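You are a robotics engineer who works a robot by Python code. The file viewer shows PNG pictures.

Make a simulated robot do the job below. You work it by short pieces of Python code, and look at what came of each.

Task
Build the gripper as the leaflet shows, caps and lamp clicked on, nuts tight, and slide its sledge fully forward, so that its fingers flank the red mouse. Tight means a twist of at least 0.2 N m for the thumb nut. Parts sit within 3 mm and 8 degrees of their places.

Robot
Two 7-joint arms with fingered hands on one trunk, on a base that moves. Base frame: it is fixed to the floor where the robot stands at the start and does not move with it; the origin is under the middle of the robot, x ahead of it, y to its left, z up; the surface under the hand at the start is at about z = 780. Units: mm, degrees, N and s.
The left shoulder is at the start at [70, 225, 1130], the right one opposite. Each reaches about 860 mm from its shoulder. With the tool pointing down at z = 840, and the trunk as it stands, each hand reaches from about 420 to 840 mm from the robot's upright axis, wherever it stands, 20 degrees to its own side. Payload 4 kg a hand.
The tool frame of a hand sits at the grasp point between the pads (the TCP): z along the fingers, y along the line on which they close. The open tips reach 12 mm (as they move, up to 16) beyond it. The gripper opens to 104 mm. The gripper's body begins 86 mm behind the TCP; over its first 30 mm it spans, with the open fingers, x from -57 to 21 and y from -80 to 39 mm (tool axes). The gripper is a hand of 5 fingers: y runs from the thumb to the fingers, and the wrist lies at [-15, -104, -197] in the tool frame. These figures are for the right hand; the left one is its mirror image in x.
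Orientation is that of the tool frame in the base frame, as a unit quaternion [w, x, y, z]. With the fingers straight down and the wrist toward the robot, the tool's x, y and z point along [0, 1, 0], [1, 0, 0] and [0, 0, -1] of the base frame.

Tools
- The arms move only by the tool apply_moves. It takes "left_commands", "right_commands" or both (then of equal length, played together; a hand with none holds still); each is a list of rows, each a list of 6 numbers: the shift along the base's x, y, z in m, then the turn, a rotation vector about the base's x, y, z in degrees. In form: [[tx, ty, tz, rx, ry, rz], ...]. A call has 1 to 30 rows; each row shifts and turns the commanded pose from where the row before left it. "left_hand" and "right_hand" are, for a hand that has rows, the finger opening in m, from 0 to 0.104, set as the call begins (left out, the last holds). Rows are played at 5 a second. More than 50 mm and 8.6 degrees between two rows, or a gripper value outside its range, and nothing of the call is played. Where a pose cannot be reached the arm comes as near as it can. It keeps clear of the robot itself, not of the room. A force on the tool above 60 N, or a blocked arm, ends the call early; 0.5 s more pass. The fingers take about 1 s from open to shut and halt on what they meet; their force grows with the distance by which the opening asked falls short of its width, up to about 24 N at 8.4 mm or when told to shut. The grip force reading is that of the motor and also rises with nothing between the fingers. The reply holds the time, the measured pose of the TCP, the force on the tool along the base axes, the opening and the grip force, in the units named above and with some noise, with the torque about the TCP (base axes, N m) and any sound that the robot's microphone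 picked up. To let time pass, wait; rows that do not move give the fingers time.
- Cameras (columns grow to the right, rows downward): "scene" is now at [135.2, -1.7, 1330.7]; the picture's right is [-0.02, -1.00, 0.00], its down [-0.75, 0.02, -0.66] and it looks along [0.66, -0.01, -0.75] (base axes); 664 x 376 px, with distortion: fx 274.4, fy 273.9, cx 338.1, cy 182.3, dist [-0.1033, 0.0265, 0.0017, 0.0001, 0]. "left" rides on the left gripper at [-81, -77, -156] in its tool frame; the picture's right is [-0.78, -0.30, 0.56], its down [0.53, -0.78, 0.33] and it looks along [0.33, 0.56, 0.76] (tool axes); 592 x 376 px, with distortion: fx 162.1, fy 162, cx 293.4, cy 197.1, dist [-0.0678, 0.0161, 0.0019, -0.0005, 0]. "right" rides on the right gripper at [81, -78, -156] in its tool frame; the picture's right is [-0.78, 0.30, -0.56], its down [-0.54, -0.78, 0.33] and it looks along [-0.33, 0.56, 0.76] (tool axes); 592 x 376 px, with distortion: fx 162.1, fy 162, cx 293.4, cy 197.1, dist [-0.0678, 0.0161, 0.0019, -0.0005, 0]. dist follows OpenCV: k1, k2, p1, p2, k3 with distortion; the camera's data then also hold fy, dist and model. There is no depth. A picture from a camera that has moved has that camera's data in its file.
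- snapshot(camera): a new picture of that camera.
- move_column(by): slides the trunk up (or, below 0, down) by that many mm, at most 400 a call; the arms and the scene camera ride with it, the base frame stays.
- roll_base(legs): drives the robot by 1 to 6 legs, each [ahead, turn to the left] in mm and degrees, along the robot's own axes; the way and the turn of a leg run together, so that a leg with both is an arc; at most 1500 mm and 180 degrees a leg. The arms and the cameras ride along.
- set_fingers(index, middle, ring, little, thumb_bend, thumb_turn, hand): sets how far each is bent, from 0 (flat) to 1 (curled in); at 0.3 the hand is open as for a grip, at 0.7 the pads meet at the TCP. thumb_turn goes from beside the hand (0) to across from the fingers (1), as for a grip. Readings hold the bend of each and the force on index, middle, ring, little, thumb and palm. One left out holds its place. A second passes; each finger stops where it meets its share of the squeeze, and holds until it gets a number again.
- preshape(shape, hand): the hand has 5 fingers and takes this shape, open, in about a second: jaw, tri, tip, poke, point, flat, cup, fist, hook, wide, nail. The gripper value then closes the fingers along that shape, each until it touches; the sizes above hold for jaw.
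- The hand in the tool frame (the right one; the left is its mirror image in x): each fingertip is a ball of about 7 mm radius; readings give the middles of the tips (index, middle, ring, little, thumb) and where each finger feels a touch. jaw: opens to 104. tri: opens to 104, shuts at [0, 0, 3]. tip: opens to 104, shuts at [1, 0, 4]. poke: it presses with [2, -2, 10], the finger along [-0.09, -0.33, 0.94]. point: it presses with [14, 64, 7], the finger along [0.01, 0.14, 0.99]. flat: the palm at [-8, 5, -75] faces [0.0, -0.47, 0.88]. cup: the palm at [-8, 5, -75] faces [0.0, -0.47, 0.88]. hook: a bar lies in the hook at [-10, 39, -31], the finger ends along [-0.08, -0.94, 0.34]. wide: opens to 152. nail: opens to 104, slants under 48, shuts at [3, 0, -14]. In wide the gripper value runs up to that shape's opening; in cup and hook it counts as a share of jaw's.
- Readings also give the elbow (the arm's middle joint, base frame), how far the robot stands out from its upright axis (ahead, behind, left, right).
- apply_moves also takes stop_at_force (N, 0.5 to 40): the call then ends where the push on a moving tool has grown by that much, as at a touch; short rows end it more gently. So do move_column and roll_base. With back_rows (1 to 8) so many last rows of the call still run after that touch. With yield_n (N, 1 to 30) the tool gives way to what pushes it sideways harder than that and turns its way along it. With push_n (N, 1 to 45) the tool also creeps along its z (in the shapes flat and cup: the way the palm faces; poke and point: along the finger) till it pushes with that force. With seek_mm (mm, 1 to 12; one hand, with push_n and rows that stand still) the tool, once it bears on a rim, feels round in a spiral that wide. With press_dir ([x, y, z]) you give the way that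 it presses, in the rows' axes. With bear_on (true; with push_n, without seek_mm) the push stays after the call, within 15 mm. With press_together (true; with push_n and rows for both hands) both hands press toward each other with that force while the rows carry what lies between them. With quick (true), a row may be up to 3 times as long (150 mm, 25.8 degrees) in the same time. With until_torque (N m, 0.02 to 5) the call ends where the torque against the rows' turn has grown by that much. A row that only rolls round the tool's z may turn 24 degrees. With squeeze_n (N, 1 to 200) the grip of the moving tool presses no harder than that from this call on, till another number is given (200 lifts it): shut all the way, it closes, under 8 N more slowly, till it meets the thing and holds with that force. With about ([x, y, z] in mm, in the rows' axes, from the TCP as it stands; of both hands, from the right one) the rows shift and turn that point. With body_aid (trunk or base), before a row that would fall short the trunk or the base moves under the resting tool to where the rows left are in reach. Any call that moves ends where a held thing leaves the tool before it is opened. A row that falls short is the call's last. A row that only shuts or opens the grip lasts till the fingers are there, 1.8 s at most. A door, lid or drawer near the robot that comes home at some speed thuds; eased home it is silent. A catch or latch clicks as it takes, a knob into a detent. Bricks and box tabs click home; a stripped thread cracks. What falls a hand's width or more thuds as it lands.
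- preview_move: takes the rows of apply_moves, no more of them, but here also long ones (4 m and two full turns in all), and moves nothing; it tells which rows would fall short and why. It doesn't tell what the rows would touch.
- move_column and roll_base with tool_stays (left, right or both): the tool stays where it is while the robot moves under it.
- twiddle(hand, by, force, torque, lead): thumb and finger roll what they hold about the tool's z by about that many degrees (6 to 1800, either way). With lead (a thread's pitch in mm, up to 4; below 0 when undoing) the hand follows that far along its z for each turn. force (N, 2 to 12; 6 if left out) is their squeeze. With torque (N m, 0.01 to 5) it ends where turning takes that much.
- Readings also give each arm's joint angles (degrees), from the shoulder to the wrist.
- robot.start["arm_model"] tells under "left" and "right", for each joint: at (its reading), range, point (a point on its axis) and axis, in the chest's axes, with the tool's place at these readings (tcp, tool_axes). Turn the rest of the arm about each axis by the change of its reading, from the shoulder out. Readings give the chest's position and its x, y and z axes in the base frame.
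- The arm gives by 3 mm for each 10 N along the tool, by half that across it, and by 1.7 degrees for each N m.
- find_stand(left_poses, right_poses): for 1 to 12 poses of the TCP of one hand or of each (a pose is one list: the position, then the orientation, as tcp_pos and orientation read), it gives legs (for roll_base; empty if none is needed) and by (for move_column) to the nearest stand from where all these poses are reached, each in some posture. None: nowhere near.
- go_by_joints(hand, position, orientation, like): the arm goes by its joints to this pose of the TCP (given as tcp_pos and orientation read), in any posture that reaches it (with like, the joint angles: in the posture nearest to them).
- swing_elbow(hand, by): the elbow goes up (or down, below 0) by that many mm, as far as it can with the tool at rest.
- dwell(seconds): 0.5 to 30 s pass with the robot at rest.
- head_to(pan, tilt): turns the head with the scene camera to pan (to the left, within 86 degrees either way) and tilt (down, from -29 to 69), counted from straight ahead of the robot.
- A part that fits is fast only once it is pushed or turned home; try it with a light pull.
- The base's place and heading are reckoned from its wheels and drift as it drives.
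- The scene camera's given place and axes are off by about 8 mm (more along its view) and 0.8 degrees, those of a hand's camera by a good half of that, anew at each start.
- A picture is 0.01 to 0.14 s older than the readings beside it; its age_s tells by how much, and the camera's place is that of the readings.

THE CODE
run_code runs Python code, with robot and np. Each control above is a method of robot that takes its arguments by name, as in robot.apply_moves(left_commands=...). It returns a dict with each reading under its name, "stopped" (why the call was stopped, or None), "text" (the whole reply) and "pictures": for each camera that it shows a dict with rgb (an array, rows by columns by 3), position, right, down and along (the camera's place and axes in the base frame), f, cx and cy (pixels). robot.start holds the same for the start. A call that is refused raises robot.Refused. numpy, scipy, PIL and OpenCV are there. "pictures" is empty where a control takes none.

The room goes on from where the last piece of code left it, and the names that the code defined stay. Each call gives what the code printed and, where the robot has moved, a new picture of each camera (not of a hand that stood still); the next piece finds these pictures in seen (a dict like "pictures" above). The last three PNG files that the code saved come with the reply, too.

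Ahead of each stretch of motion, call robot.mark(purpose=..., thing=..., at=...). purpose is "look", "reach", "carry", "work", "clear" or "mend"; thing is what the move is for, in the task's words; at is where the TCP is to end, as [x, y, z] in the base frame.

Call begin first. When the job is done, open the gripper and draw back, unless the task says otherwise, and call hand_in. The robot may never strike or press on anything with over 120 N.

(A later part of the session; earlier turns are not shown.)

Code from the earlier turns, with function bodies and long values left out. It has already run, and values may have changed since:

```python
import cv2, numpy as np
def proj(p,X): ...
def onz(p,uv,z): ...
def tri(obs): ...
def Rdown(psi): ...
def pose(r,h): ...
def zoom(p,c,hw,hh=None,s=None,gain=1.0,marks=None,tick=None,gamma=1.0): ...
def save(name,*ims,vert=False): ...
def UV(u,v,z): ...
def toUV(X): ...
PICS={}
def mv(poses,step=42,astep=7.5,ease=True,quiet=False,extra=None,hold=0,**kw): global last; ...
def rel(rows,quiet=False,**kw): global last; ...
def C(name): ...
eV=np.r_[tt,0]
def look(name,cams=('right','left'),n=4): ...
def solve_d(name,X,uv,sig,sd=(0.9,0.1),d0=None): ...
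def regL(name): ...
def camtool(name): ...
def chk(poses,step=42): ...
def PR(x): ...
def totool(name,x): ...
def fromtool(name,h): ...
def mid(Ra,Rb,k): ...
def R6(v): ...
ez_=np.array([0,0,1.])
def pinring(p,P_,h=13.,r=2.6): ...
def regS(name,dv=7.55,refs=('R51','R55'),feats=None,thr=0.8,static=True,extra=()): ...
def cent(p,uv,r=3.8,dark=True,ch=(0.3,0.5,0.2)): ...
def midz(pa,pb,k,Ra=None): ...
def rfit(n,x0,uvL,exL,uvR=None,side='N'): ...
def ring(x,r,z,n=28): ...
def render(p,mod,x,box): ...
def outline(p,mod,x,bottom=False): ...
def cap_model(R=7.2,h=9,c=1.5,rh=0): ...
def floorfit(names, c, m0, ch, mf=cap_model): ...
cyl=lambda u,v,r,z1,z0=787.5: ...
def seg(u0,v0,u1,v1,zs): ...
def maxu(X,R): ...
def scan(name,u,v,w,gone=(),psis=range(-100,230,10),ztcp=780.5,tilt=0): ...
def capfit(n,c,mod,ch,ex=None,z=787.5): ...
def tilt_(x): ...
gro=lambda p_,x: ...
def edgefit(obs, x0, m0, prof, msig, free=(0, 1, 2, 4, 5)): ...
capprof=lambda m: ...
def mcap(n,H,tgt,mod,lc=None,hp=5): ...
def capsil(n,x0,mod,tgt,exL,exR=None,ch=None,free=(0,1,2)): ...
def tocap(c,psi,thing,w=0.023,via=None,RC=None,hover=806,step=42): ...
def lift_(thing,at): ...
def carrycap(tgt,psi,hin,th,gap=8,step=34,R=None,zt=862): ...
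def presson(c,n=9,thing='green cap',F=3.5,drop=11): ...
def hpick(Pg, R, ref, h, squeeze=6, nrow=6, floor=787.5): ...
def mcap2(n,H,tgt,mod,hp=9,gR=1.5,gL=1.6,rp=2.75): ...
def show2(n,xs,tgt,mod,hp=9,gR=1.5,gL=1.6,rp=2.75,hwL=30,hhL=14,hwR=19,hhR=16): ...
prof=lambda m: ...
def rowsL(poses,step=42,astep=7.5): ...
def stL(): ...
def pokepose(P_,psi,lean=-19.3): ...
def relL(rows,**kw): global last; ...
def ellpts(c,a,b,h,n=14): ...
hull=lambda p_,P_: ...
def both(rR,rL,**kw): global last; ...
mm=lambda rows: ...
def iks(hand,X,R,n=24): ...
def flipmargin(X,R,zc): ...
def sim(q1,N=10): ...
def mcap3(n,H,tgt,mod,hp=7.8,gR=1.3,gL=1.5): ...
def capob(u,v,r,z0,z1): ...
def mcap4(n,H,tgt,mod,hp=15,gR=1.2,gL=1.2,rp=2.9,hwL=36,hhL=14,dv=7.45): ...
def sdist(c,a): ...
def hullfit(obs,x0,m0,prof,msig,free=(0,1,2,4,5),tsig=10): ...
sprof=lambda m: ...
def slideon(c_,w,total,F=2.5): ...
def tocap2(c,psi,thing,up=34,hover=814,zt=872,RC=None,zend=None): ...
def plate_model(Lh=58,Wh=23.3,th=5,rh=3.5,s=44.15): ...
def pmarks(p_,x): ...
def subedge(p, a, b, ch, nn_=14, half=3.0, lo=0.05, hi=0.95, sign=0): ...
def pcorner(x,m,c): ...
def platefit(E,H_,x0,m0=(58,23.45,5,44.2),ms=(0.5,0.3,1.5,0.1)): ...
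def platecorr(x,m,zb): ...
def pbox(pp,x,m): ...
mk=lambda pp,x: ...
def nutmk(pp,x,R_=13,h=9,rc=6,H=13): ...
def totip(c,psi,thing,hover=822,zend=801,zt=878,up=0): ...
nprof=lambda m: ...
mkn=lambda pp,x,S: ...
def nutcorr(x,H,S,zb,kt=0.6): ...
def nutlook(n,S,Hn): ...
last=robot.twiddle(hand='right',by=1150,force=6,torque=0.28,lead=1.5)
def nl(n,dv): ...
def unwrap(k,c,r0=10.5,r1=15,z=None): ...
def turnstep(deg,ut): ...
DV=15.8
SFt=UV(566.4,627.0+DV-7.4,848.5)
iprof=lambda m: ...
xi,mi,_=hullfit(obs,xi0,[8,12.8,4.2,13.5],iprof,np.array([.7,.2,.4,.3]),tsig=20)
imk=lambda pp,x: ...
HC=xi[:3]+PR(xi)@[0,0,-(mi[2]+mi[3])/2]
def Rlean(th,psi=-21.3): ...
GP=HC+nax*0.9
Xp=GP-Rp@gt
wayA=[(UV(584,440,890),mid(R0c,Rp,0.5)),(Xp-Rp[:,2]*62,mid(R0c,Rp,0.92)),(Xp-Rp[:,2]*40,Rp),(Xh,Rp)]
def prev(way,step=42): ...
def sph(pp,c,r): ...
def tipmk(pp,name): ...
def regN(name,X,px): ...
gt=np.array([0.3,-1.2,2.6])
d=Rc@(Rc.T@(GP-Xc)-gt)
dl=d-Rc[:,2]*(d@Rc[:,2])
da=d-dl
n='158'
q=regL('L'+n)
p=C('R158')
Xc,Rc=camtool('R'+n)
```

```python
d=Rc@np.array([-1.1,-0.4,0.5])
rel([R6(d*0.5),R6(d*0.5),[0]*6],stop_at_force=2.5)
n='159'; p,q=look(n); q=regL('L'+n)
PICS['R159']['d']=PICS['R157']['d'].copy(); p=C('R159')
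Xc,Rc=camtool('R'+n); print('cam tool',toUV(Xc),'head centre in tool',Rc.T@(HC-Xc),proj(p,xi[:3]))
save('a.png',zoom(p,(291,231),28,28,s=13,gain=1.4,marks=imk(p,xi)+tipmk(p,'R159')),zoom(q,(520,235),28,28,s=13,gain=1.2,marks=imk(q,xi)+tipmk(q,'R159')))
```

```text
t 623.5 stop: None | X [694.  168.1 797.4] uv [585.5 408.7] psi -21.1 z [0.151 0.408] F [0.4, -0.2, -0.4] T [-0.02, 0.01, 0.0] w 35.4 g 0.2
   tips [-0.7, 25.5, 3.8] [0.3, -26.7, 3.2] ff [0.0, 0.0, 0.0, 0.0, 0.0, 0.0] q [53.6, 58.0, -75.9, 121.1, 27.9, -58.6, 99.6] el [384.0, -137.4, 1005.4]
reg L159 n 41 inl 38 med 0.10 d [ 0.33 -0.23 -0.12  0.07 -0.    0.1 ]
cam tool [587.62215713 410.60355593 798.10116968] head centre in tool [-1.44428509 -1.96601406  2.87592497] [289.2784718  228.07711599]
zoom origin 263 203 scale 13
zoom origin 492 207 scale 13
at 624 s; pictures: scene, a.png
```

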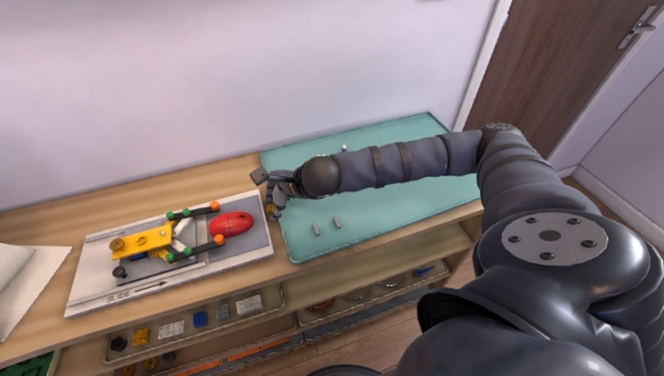

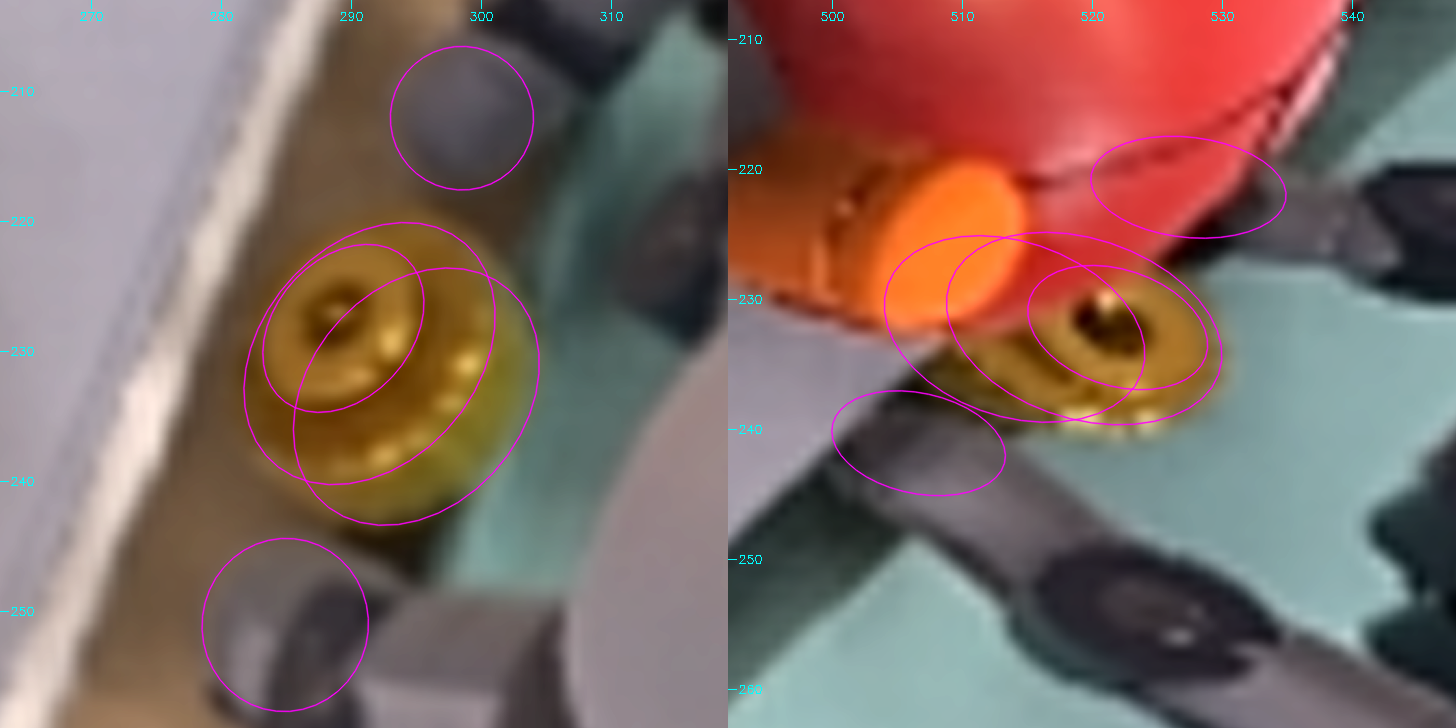

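```python
rel([[0]*6]*2,right_hand=0.0,squeeze_n=6)
T_=last['right_touch']; assert T_[0] and T_[4] and 18<last['right_gripper_width']<27
rel([R6(np.array([0,0,2.5])),R6(np.array([0,0,5.])),R6(ez_*7-eV*2),R6(ez_*6-eV*7),R6(ez_*3-eV*10),R6(-eV*6)])
n='160'; p,q=look(n); q=regL('L'+n)
PICS['R160']['d']=PICS['R157']['d'].copy(); p=C('R160')
Hi=totool('R159',xi); x1=fromtool('R160',Hi)
save('a.png',zoom(p,(291,231),28,28,s=13,gain=1.4,marks=imk(p,x1)+tipmk(p,'R160')),zoom(q,proj(q,x1[:3]),28,28,s=13,gain=1.2,marks=imk(q,x1)+tipmk(q,'R160')))
```

```text
t 625.0 stop: None | X [694.1 168.2 797.3] uv [585.6 408.8] psi -21.1 z [0.151 0.408] F [0.9, -1.2, 0.3] T [-0.02, 0.03, -0.02] w 22.9 g 6.8
   tips [-0.5, 18.5, 4.1] [0.2, -19.2, 2.6] ff [5.4, 0.0, 0.0, 0.1, 5.4, 0.0] q [53.6, 57.9, -75.9, 121.1, 27.9, -58.6, 99.6] el [384.0, -137.4, 1005.4]
   >> right_touch: [[1.4, 13.2, 5.0], -, -, -, [0.7, -14.6, 3.1]]
t 626.7 stop: None | X [687.1 144.1 822.9] uv [587.8 383.8] psi -21.0 z [0.15  0.408] F [0.3, 0.5, -0.9] T [-0.02, 0.01, 0.02] w 22.9 g 6.2
   tips [-0.5, 18.5, 4.1] [0.2, -19.2, 2.6] ff [5.4, 0.0, 0.0, 0.0, 5.4, 0.0] q [56.3, 63.6, -75.5, 124.1, 32.8, -57.2, 97.4] el [365.9, -154.3, 1029.0]
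   >> right_touch: [[-0.6, 13.3, 4.6], -, -, -, [1.0, -14.2, 3.6]]
reg L160 n 41 inl 36 med 0.10 d [ 0.29 -0.33 -0.05  0.07 -0.01  0.12]
zoom origin 263 203 scale 13
zoom origin 525 221 scale 13
at 627 s; pictures: scene, right, a.png
```

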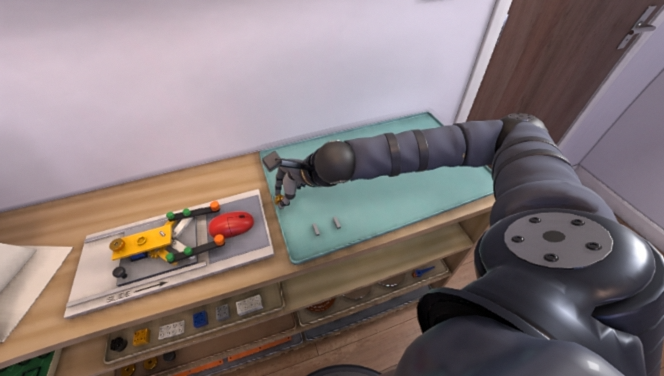

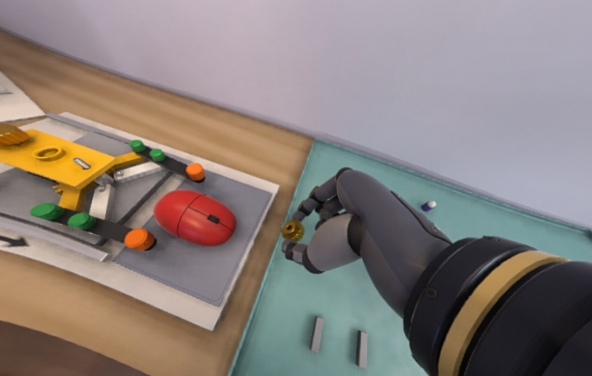

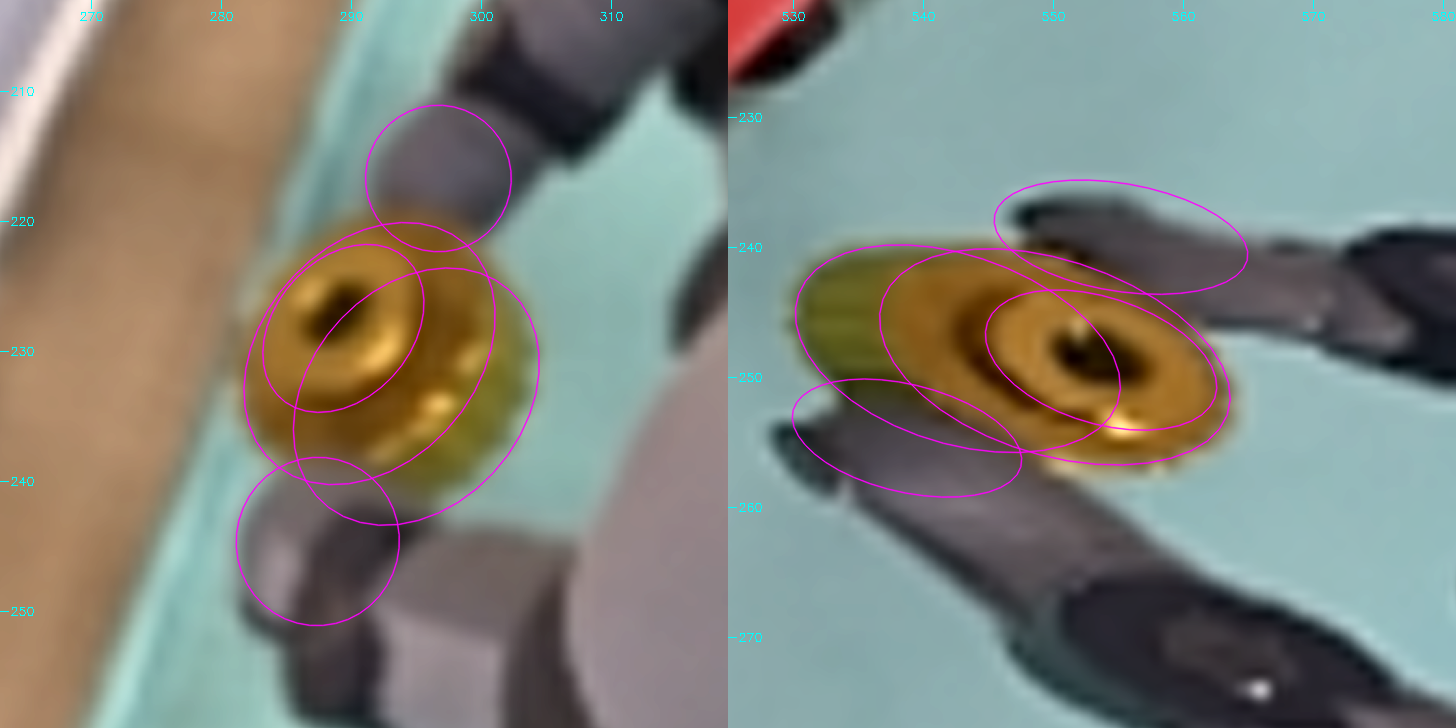

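```python
hc=np.array([-1.0,-0.8,3.0]); X0,R0c=pose(last,'right'); H0=X0+R0c@hc
Re=Rlean(52); He=UV(582,200,808)
way=[]
for k,z in ((0.3,826),(0.65,824),(0.93,815),(1,808)):
    Rk=mid(R0c,Re,min(1,k*1.03)); Hk=np.r_[(H0+(He-H0)*k)[:2],z]; way.append((Hk-Rk@hc,Rk))
prev(way,30)
robot.mark(purpose='mend',thing='thumb nut',at=[float(v) for v in way[-1][0]-[0,0,7]])
mv(way,step=30,astep=7.5)
assert not last['stopped']
rel([R6(-1.5*ez_)]*7,stop_at_force=2.0)
n='161'; p,q=look(n); q=regL('L'+n)
x1=fromtool('R161',Hi); print(toUV(x1[:3]),PR(x1)[:,2]@eV,PR(x1)[2,2])
X,R=camtool('R161'); print('HC',toUV(X+R@hc))
save('a.png',zoom(p,(291,231),28,28,s=13,gain=1.4,marks=imk(p,x1)+tipmk(p,'R161')),zoom(q,proj(q,x1[:3]),28,28,s=13,gain=1.2,marks=imk(q,x1)+tipmk(q,'R161')))
```

```text
13 every row is in reach
right fingertips at the last pose, as now bent (base frame): [[632.0, -32.0, 805.0], [629.0, 17.0, 850.0], [624.0, 13.0, 867.0], [622.0, 10.0, 880.0], [597.0, -17.0, 806.0]]
t 629.7 stop: None | X [618.  -22.5 807.9] uv [584.  203.5] psi -21.1 z [-0.281 -0.733] F [0.3, 0.3, -0.2] T [-0.01, -0.01, -0.02] w 20.7 g 5.8
   tips [0.0, 17.1, 3.3] [-0.7, -19.9, 3.5] ff [5.3, 0.0, 0.0, 0.0, 5.3, 0.0] q [75.2, 49.2, -106.5, 116.8, 25.7, -115.1, 68.8] el [449.8, -111.3, 1053.8]
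   >> right_touch: [[-0.1, 13.3, 5.3], -, -, -, [0.4, -14.6, 4.3]]
t 631.3 stop: stopped in row 6 (right hand): the force on the tool changed by as much as was asked; the commanded pose now lies on the row's line, as far along as the tool got | X [616.4 -21.1 801.7] uv [582.  204.2] psi -21.1 z [-0.282 -0.734] F [0.5, 0.1, 0.3] T [-0.02, 0.05, 0.05] w 20.7 g 6.1
   tips [0.0, 17.1, 3.3] [-0.2, -20.4, 3.1] ff [5.6, 0.1, 0.0, 0.0, 5.6, 0.0] q [74.5, 49.0, -106.6, 116.3, 25.2, -114.6, 69.1] el [448.2, -108.2, 1050.5]
   >> right_touch: [[-0.1, 12.4, 4.9], -, -, -, [0.6, -14.0, 3.6]]
   >> stopped in row 6 (right hand): the force on the tool changed by as much as was asked; the commanded pose now lies on the row's line, as far along as the tool got
reg L161 n 41 inl 36 med 0.11 d [-0.06 -0.24 -0.04  0.08 -0.06  0.15]
[579.49934936 208.19999009 797.45998513] 0.895243801181133 -0.44301123887071386
HC [581.08061505 200.57785509 800.89580771]
zoom origin 263 203 scale 13
zoom origin 513 266 scale 13
at 631 s; pictures: scene, right, a.png
```

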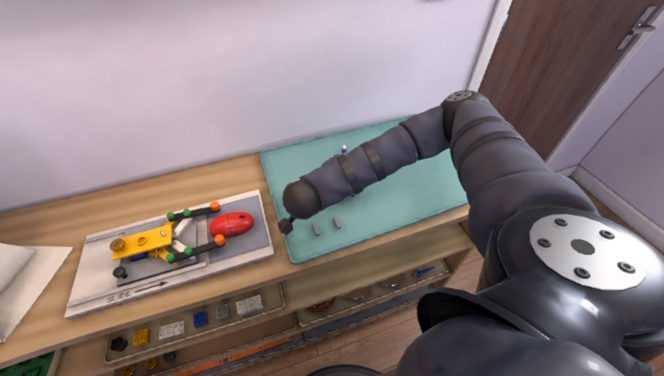

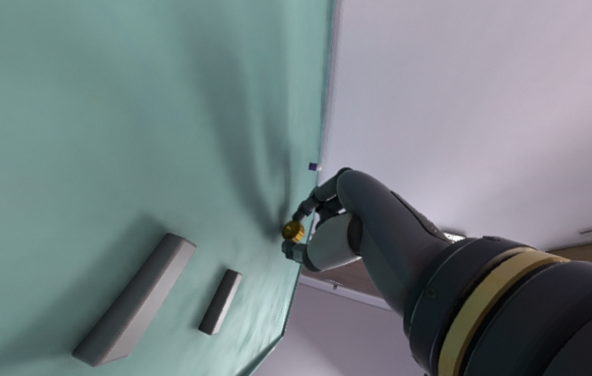

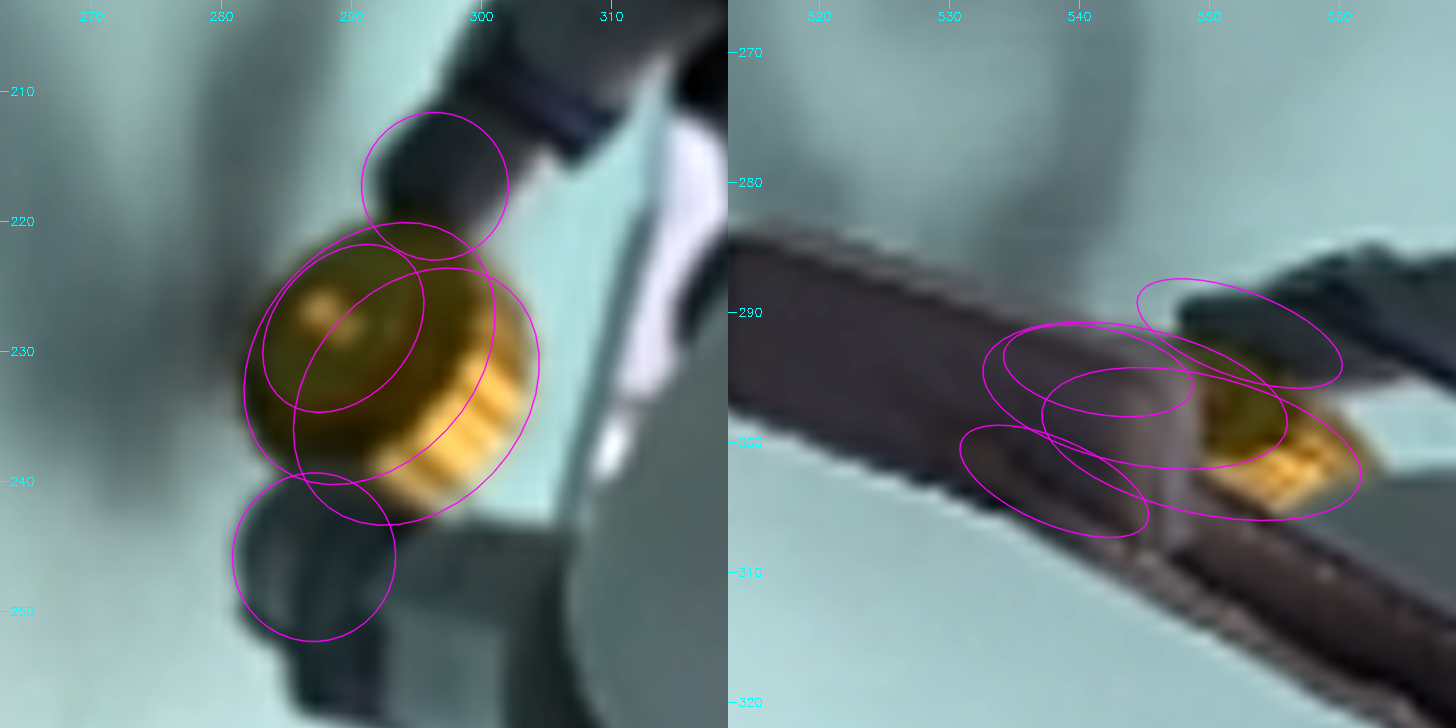

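```python
rel([R6(eV*1.0)]+[R6(eV*1.8-ez_*0.3)]*7+[[0]*6],push_n=2.5,press_dir=[0,0,-1],squeeze_n=3.5)
n='162'; p,=look(n,('right',))
X,R=camtool('R162'); print('HC',toUV(X+R@hc))
xf=np.r_[(X+R@hc)[:2],801,0,0,0]
save('a.png',zoom(p,(291,231),28,28,s=13,gain=1.4,marks=mkn(p,xf,SFt)[:4]+tipmk(p,'R162')),zoom(p,(291,231),28,28,s=13,gain=1.6))
```

```text
t 633.3 stop: None | X [620.3  -9.5 798.8] uv [581.4 216.5] psi -21.1 z [-0.282 -0.734] F [-0.3, -0.9, 0.3] T [-0.01, -0.01, -0.02] w 24.3 g 3.5
   tips [0.9, 17.4, 4.3] [-0.2, -20.4, 3.1] ff [3.4, 0.0, 0.0, 0.0, 3.2, 0.0] q [73.7, 46.5, -105.9, 114.9, 25.6, -115.7, 69.6] el [454.3, -99.4, 1041.2]
   >> right_touch: [[0.3, 12.4, 5.3], -, -, -, [0.2, -14.4, 3.2]]
HC [579.49627053 213.26076407 797.42032882]
zoom origin 263 203 scale 13
zoom origin 263 203 scale 13
at 633 s; pictures: scene, right, a.png
```

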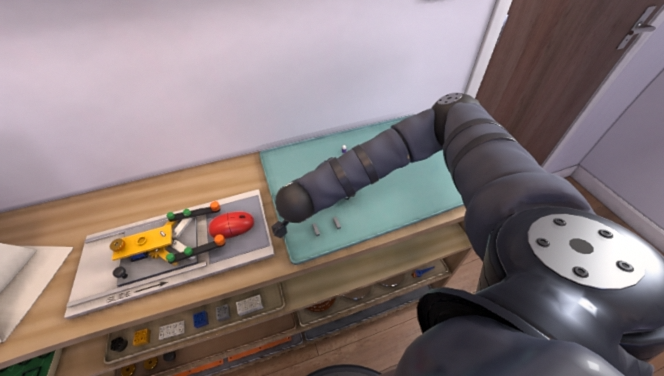

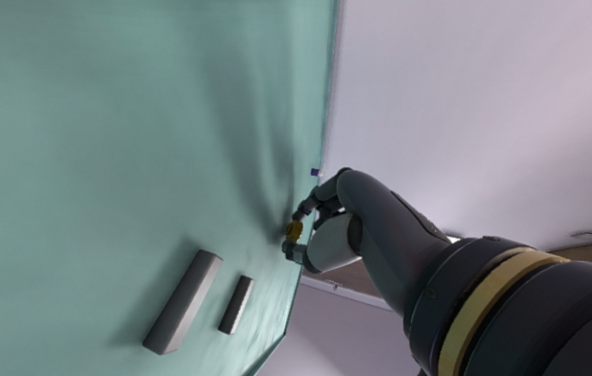

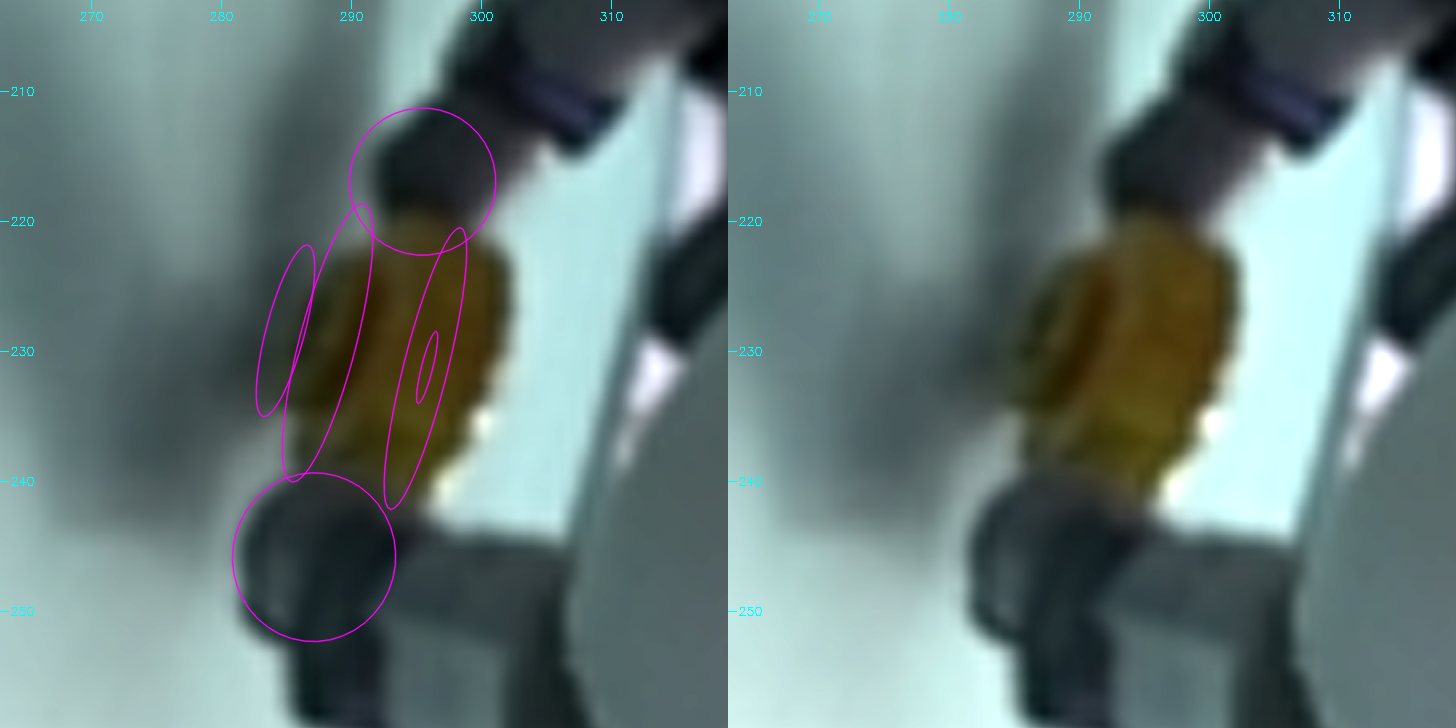

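```python
X0,R0c=pose(last,'right'); H0=X0+R0c@hc; Ru=Rdown(-10); Hu=np.r_[(H0+eV*3)[:2],809]
rel([[0]*6]*2,right_hand=0.040)
way=[]
for k,z in ((0.08,H0[2]+5),(0.3,811),(0.7,812),(1,809)):
    Rk=mid(R0c,Ru,k); Hk=np.r_[(H0+(Hu-H0)*k)[:2],z]; way.append((Hk-Rk@hc,Rk))
robot.mark(purpose='mend',thing='thumb nut',at=[float(v) for v in way[-1][0]-[0,0,12]])
mv(way)
n='163'; p,q=look(n); q=regL('L'+n)
xf=np.r_[UV(579.5,216,801),0,0,0]
save('a.png',zoom(p,(289,231),28,28,s=13,gain=1.3,marks=mkn(p,xf,SFt)[:4]+tipmk(p,'R163')),zoom(q,proj(q,xf[:3]),28,28,s=13,gain=1.2,marks=mkn(q,xf,SFt)[:4]+tipmk(q,'R163')))
```

```text
t 634.9 stop: None | X [620.3  -9.6 798.5] uv [581.4 216.4] psi -21.1 z [-0.282 -0.734] F [0.5, -0.6, -0.5] T [0.0, 0.02, 0.03] w 38.6 g 0.1
   tips [-0.3, 26.6, 3.8] [-0.1, -26.8, 2.6] ff [0.0, 0.0, 0.1, 0.0, 0.1, 0.0] q [74.8, 46.2, -107.6, 114.7, 26.5, -115.1, 70.8] el [458.1, -99.9, 1048.0]
t 637.2 stop: None | X [620.7  -8.6 811.9] uv [581.4 217.5] psi -10.0 z [ 0.002 -0.006] F [0.1, -0.3, -0.2] T [-0.01, -0.01, -0.02] w 38.6 g 0.0
   tips [-0.3, 26.6, 3.8] [-0.8, -27.7, 3.0] ff [0.0, 0.0, 0.0, 0.1, 0.1, 0.1] q [72.7, 82.8, -94.2, 126.3, 39.9, -54.6, 66.8] el [277.1, -184.0, 1102.1]
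reg L163 n 41 inl 34 med 0.11 d [ 0.07 -0.28 -0.09  0.08 -0.04  0.14]
zoom origin 261 203 scale 13
zoom origin 516 266 scale 13
at 637 s; pictures: scene, right, a.png
```

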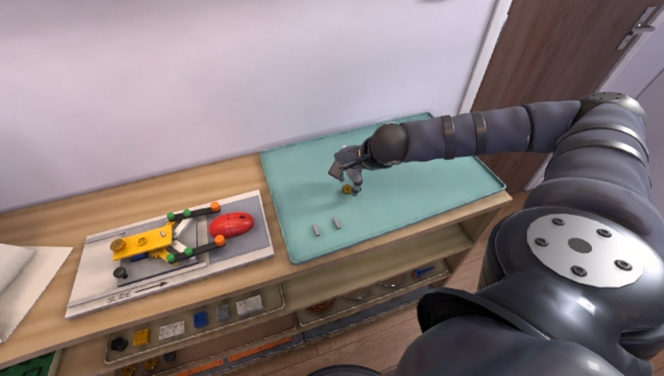

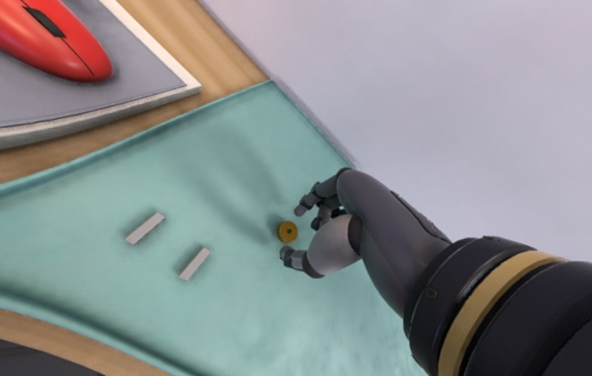

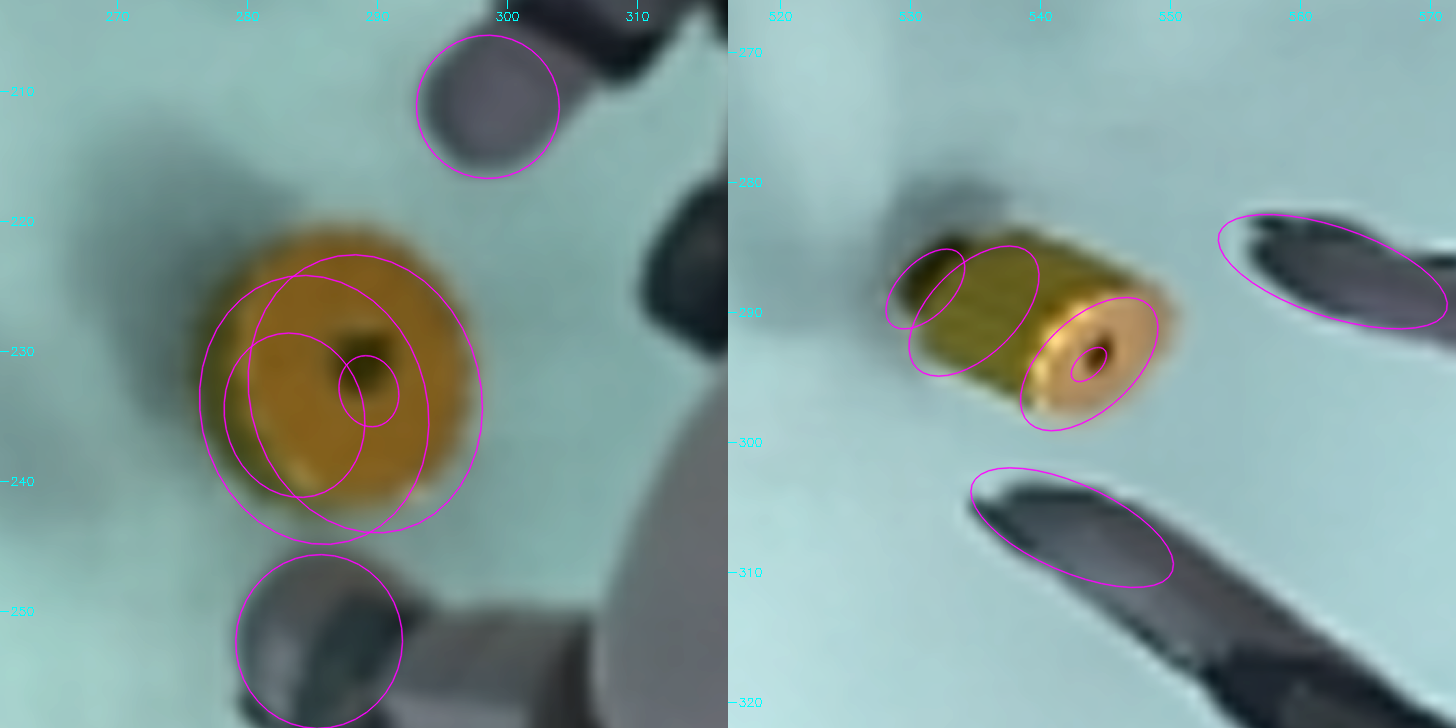

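```python
Nt,e=tri([(p,(288.7,230.8)),(q,(544.5,293.3))]); print(toUV(Nt),e)
Pg=onz(p,(288.7,230.8),801.0); print(toUV(Pg))
Xc,Rc=camtool('R163'); ht=np.array([0.2,-1.0,-1.2]); d=Rc@(Rc.T@(Pg-Xc)-ht); print(Rc.T@(Pg-Xc),d)
dl=d*[1,1,0]*0.8; da=d*[0,0,1]
rel([R6(dl*a+da*b) for a,b in ((0.5,0.2),(0.35,0.3),(0.15,0.25),(0,0.17),(0,0.08))]+[[0]*6],stop_at_force=2.5)
n='164'; p,q=look(n); q=regL('L'+n)
Xc,Rc=camtool('R'+n); print('nut top in tool',Rc.T@(Pg-Xc),'wanted px',proj(p,Xc+Rc@ht),'pred',proj(p,Pg),'seen',cent(p,proj(p,Pg),4.2))
xf=np.r_[Pg,0,0,0]
save('a.png',zoom(p,(291,231),28,28,s=13,gain=1.3,marks=mkn(p,xf,SFt)[:4]+tipmk(p,'R164')),zoom(q,proj(q,xf[:3]),28,28,s=13,gain=1.2,marks=mkn(q,xf,SFt)[:4]+tipmk(q,'R164')))
```

```text
[580.76220167 218.45331679 801.63738449] [array([-0. ,  0.1]), array([ 0.1, -0. ])]
[581.20482825 218.21319205 801.        ]
[ 0.32910962 -0.39209796 10.71555946] [  0.66632039  -0.03443588 -11.91308536]
t 638.6 stop: None | X [622.3  -8.1 799.6] uv [582.7 218.5] psi -10.0 z [ 0.002 -0.006] F [-0.1, -0.4, 0.6] T [0.0, 0.01, 0.0] w 38.6 g 0.1
   tips [-0.3, 26.6, 3.8] [-0.8, -27.7, 3.0] ff [0.1, 0.0, 0.1, 0.0, 0.1, 0.0] q [71.2, 81.8, -94.8, 125.3, 37.6, -53.6, 68.4] el [283.9, -183.6, 1093.2]
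reg L164 n 41 inl 34 med 0.12 d [ 0.08 -0.26  0.02  0.08 -0.05  0.13]
nut top in tool [-0.27199441 -0.85781125 -1.85324664] wanted px [294.03764618 229.48776986] pred [294.70449879 229.46229767] seen [294.51905366 230.25132292]
zoom origin 263 203 scale 13
zoom origin 516 265 scale 13
at 639 s; pictures: scene, right, a.png
```

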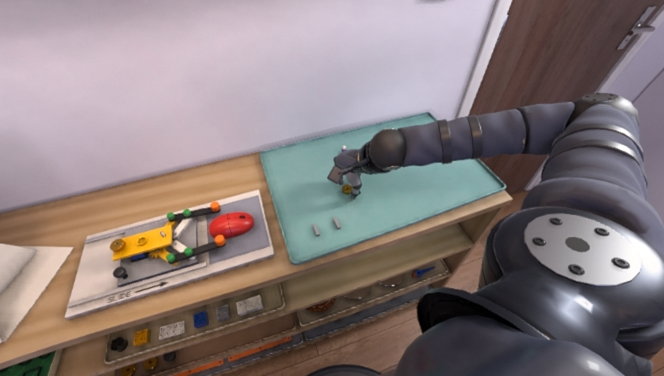

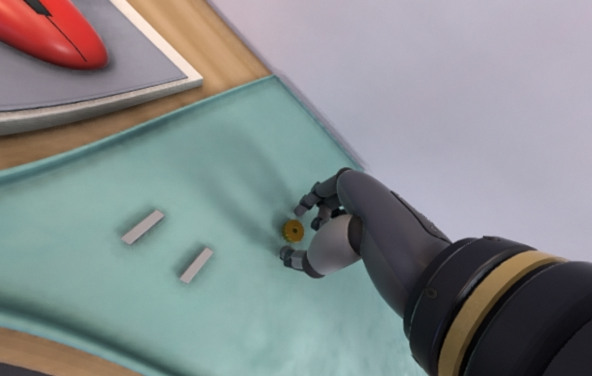

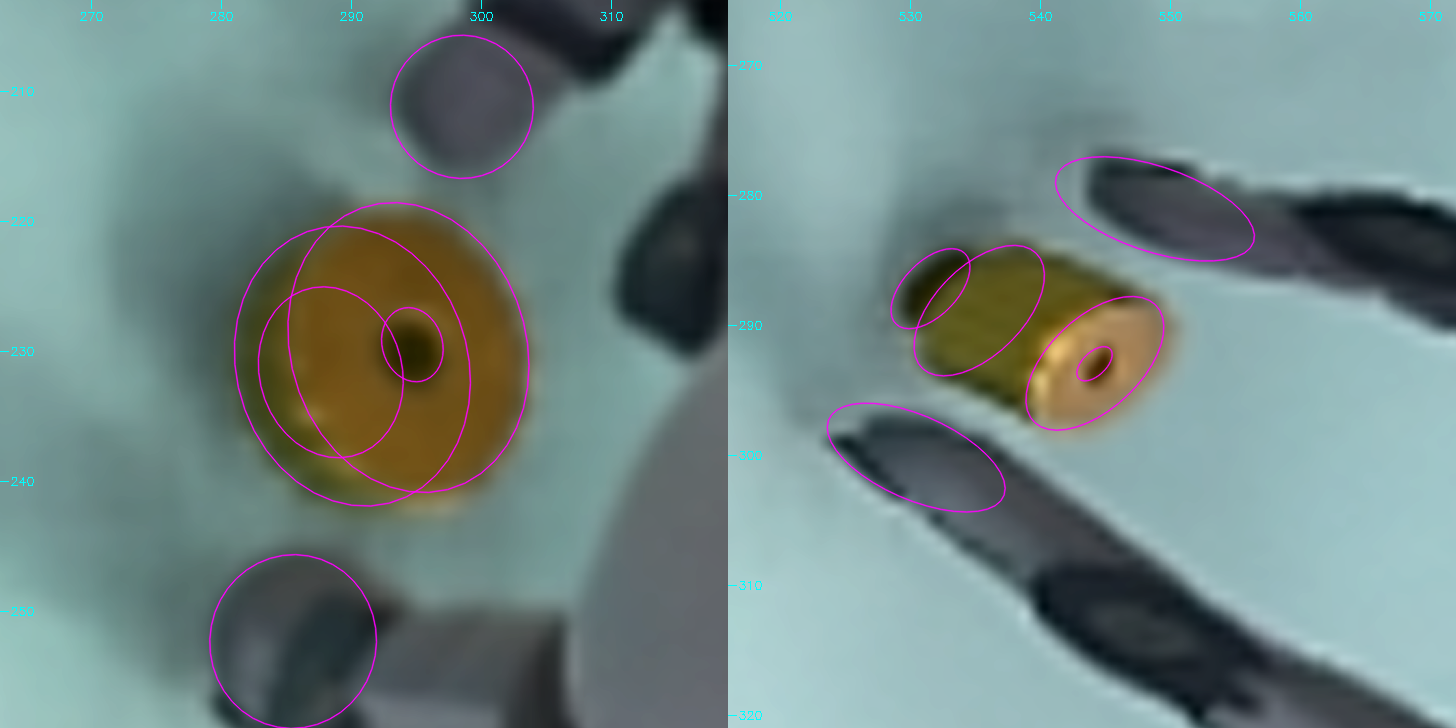

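```python
rel([[0]*6]*2,right_hand=0.0,squeeze_n=6)
T_=last['right_touch']; assert T_[0] and T_[4] and 18<last['right_gripper_width']<27
hin=np.array([0,-1.1,-1.7]); Rn=Rdown(52); DV=15.9; SFt=UV(566.4,627.0+DV-7.4,848.5); Xn=SFt+[0,0,14+7]-Rn@hin
robot.mark(purpose='carry',thing='thumb nut',at=[float(v) for v in Xn-[0,0,15]])
rel([R6(ez_*3),R6(ez_*7),R6(ez_*9+eV*2),R6(ez_*8+eV*4)])
p,=look('165',('right',)); c165=cent(p,(294.3,229.8),4.2); print(c165)
if np.linalg.norm(c165-[294.4,229.8])<1.3 and not last['stopped']:
    X0,R0c=pose(last,'right'); u=(Xn-X0)*[1,1,0]; L_=np.linalg.norm(u); u/=L_
    way=[(X0+[0,0,20]+u*25,mid(R0c,Rn,0.08)),(np.r_[X0[:2],876]+u*130,mid(R0c,Rn,0.35)),(np.r_[Xn[:2],890]-u*120,mid(R0c,Rn,0.85)),(np.r_[Xn[:2],890]-u*45,Rn),(Xn+[0,0,15]-u*10,Rn),(Xn+[0,0,7]-u,Rn),(Xn,Rn)]
    chk(way,32); mv(way,step=32)
    p,q=nl('166',DV)
    x0=fromtool('R166',(hin,Rdown(0).T)); print(toUV(x0[:3]))
    save('a.png',zoom(p,proj(p,x0[:3]-[0,0,10]),26,24,s=16,gain=1.3,marks=mkn(p,x0,SFt)))
    lc=proj(q,x0[:3]-[0,0,14])
    save('b.png',zoom(q,lc,42,30,s=9,gain=1.2,marks=mkn(q,x0,SFt)),zoom(q,lc,42,30,s=9,gain=1.2))
```

```text
t 640.1 stop: None | X [622.3  -8.3 799.6] uv [582.8 218.3] psi -10.0 z [ 0.002 -0.006] F [1.3, 0.0, -0.1] T [0.01, 0.0, 0.01] w 26.7 g 5.7
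   tips [0.2, 19.4, 3.5] [0.6, -19.3, 2.6] ff [4.7, 0.0, 0.0, 0.1, 4.7, 0.0] q [71.2, 81.8, -94.8, 125.3, 37.6, -53.6, 68.4] el [283.9, -183.6, 1093.2]
   >> right_touch: [[-0.5, 13.7, 2.7], -, -, -, [-0.8, -13.8, 2.7]]
t 641.4 stop: None | X [623.   -1.9 826.5] uv [581.1 224.5] psi -9.8 z [-0.003  0.   ] F [-0.4, -1.2, -0.7] T [-0.01, 0.01, 0.02] w 24.6 g 6.0
   tips [0.3, 19.7, 3.8] [-0.2, -19.2, 1.7] ff [4.5, 0.1, 0.1, 0.0, 4.4, 0.0] q [73.8, 82.4, -92.1, 127.1, 43.1, -57.1, 65.4] el [281.6, -184.9, 1099.3]
   >> right_touch: [[0.2, 14.3, 3.6], -, -, -, [-0.3, -13.7, 2.3]]
[295.41876927 229.78728075]
rows 16 max u [628, 629, 631, 633, 634, 635, 636, 637, 637, 637, 636, 635, 633, 631, 630, 630, 630]
every row is in reach
right fingertips at the last pose, as now bent (base frame): [[772.0, 402.0, 863.0], [766.0, 379.0, 925.0], [777.0, 368.0, 933.0], [786.0, 360.0, 937.0], [749.0, 372.0, 865.0]]
t 644.9 stop: None | X [761.  387.1 868.3] uv [568.4 637.1] psi 51.7 z [-0.001  0.003] F [0.0, -0.3, -1.1] T [-0.02, -0.02, -0.01] w 23.7 g 5.9
   tips [-0.2, 18.4, 4.8] [-0.4, -18.9, 3.1] ff [5.1, 0.1, 0.0, 0.0, 5.1, 0.0] q [83.2, 19.8, -88.4, 88.1, 74.7, -53.0, 15.2] el [552.5, 25.1, 1073.7]
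   >> right_touch: [[-1.6, 14.2, 4.5], -, -, -, [-2.3, -12.6, 3.3]]
reg L166 n 41 inl 37 med 0.12 d [ 0.49 -0.39 -0.24  0.07  0.01  0.09]
reg R166 n 6 inl 6 med 0.08 d [-0.33 -0.31 -0.36 -0.03  0.02  0.01]
   err [0.08 0.09 0.07 0.09 0.06 0.04]
   knobfoot score 0.97 du 0.48 dv 15.80
cam tool [567.58 637.12 867.5 ] sledge [ 0.48436282 15.799815  ]
[567.2649693  636.06193922 869.20334849]
zoom origin 264 207 scale 16
zoom origin 510 99 scale 9
zoom origin 510 99 scale 9
at 645 s; pictures: scene, right, a.png, b.png
```

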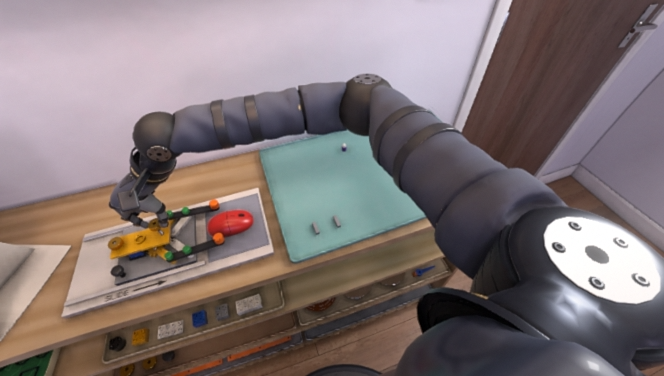

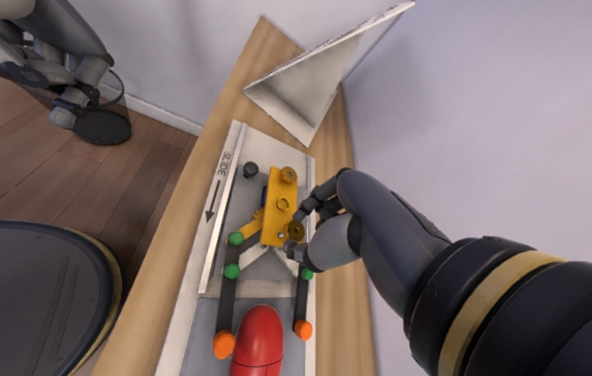

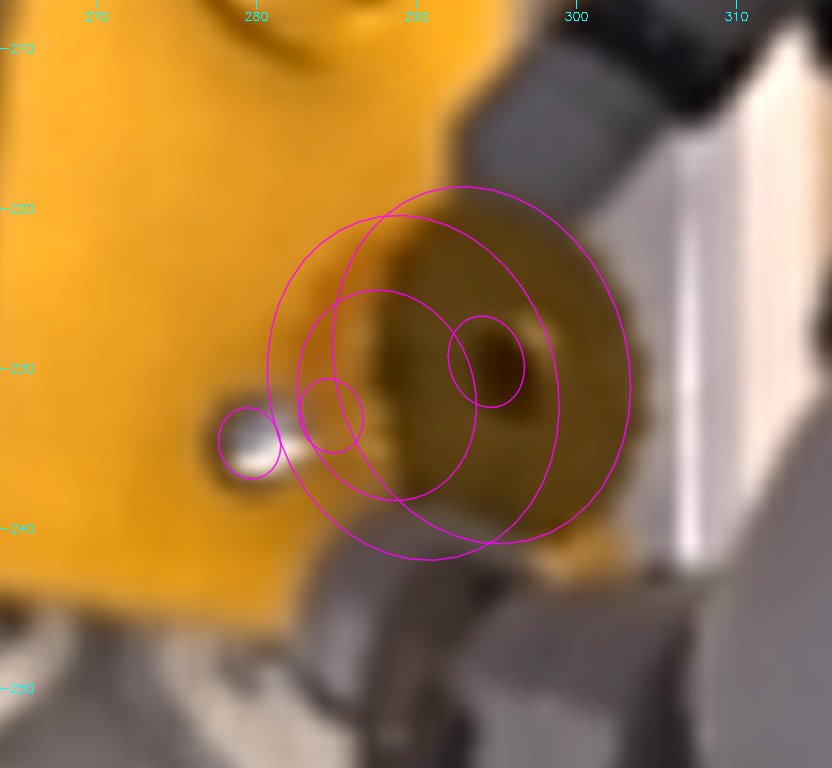

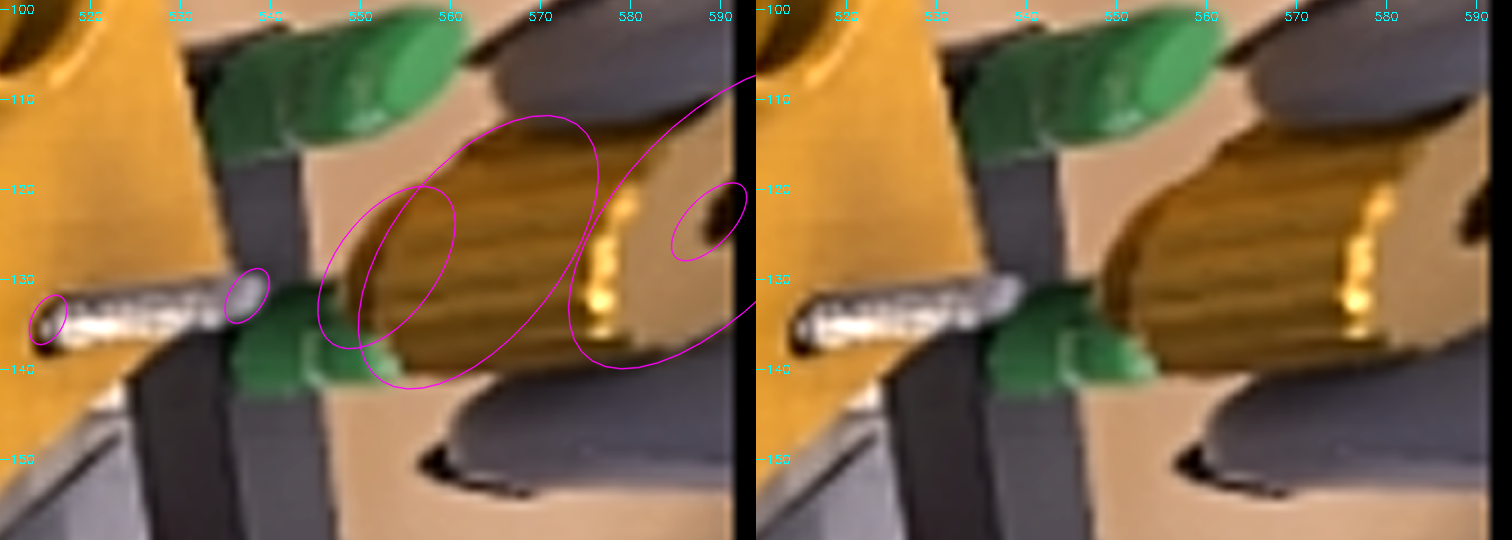

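```python
obs=[('R166','c',(296.0,230.2)),
     ('L166',0,[(582.5,116),(578.5,121.5),(576,127),(575.3,132.5),(576,136.3)]),
     ('L166',1,[(564.5,113.8),(560.3,117.8),(552,133),(553,138),(555.5,140.5)]),
     ('L166',2,[(555,120.3),(550.8,124),(548.3,130),(549,134.5)]),
     ('L166','h',[(565,140.5)]),
     ('R166',0,[(304.5,232),(303.3,226),(302,239),(287.2,229),(288.5,223),(288.3,236)])]
xe,me2,bt=hullfit(obs,x0,[12.85,9.0,8.1,13.3],nprof,np.array([.2,.4,.3,.3]))
Hn=totool('R166',xe); print(Hn[0])
save('a.png',zoom(p,proj(p,x0[:3]-[0,0,10]),26,24,s=12,gain=1.5,marks=nutmk(p,xe,*me2)+pinring(p,SFt,13.3,2.9)),zoom(q,lc,42,30,s=9,gain=1.2,marks=nutmk(q,xe,*me2)+pinring(q,SFt,13.3,2.9)))
Sb,e=tri([(p,(279.7,234.9)),(q,(515.3,135.2))]); print('stud foot',toUV(Sb),e)
```

```text
top [569.48 635.49 868.98] bottom [569.49 635.46 855.97] tilt [-0.   0.1] m [12.77  9.04  7.9  13.01] se [0.25 0.28 0.29 1.06 0.76 0.14 0.14 0.35 0.24] rms 0.81
[-2.28816809 -1.00155684 -1.48219078]
zoom origin 264 207 scale 12
zoom origin 510 99 scale 9
stud foot [566.21906944 634.98091713 835.43254382] [array([-0.2,  0.1]), array([ 0.3, -0.3])]
at 645 s; pictures: a.png
```

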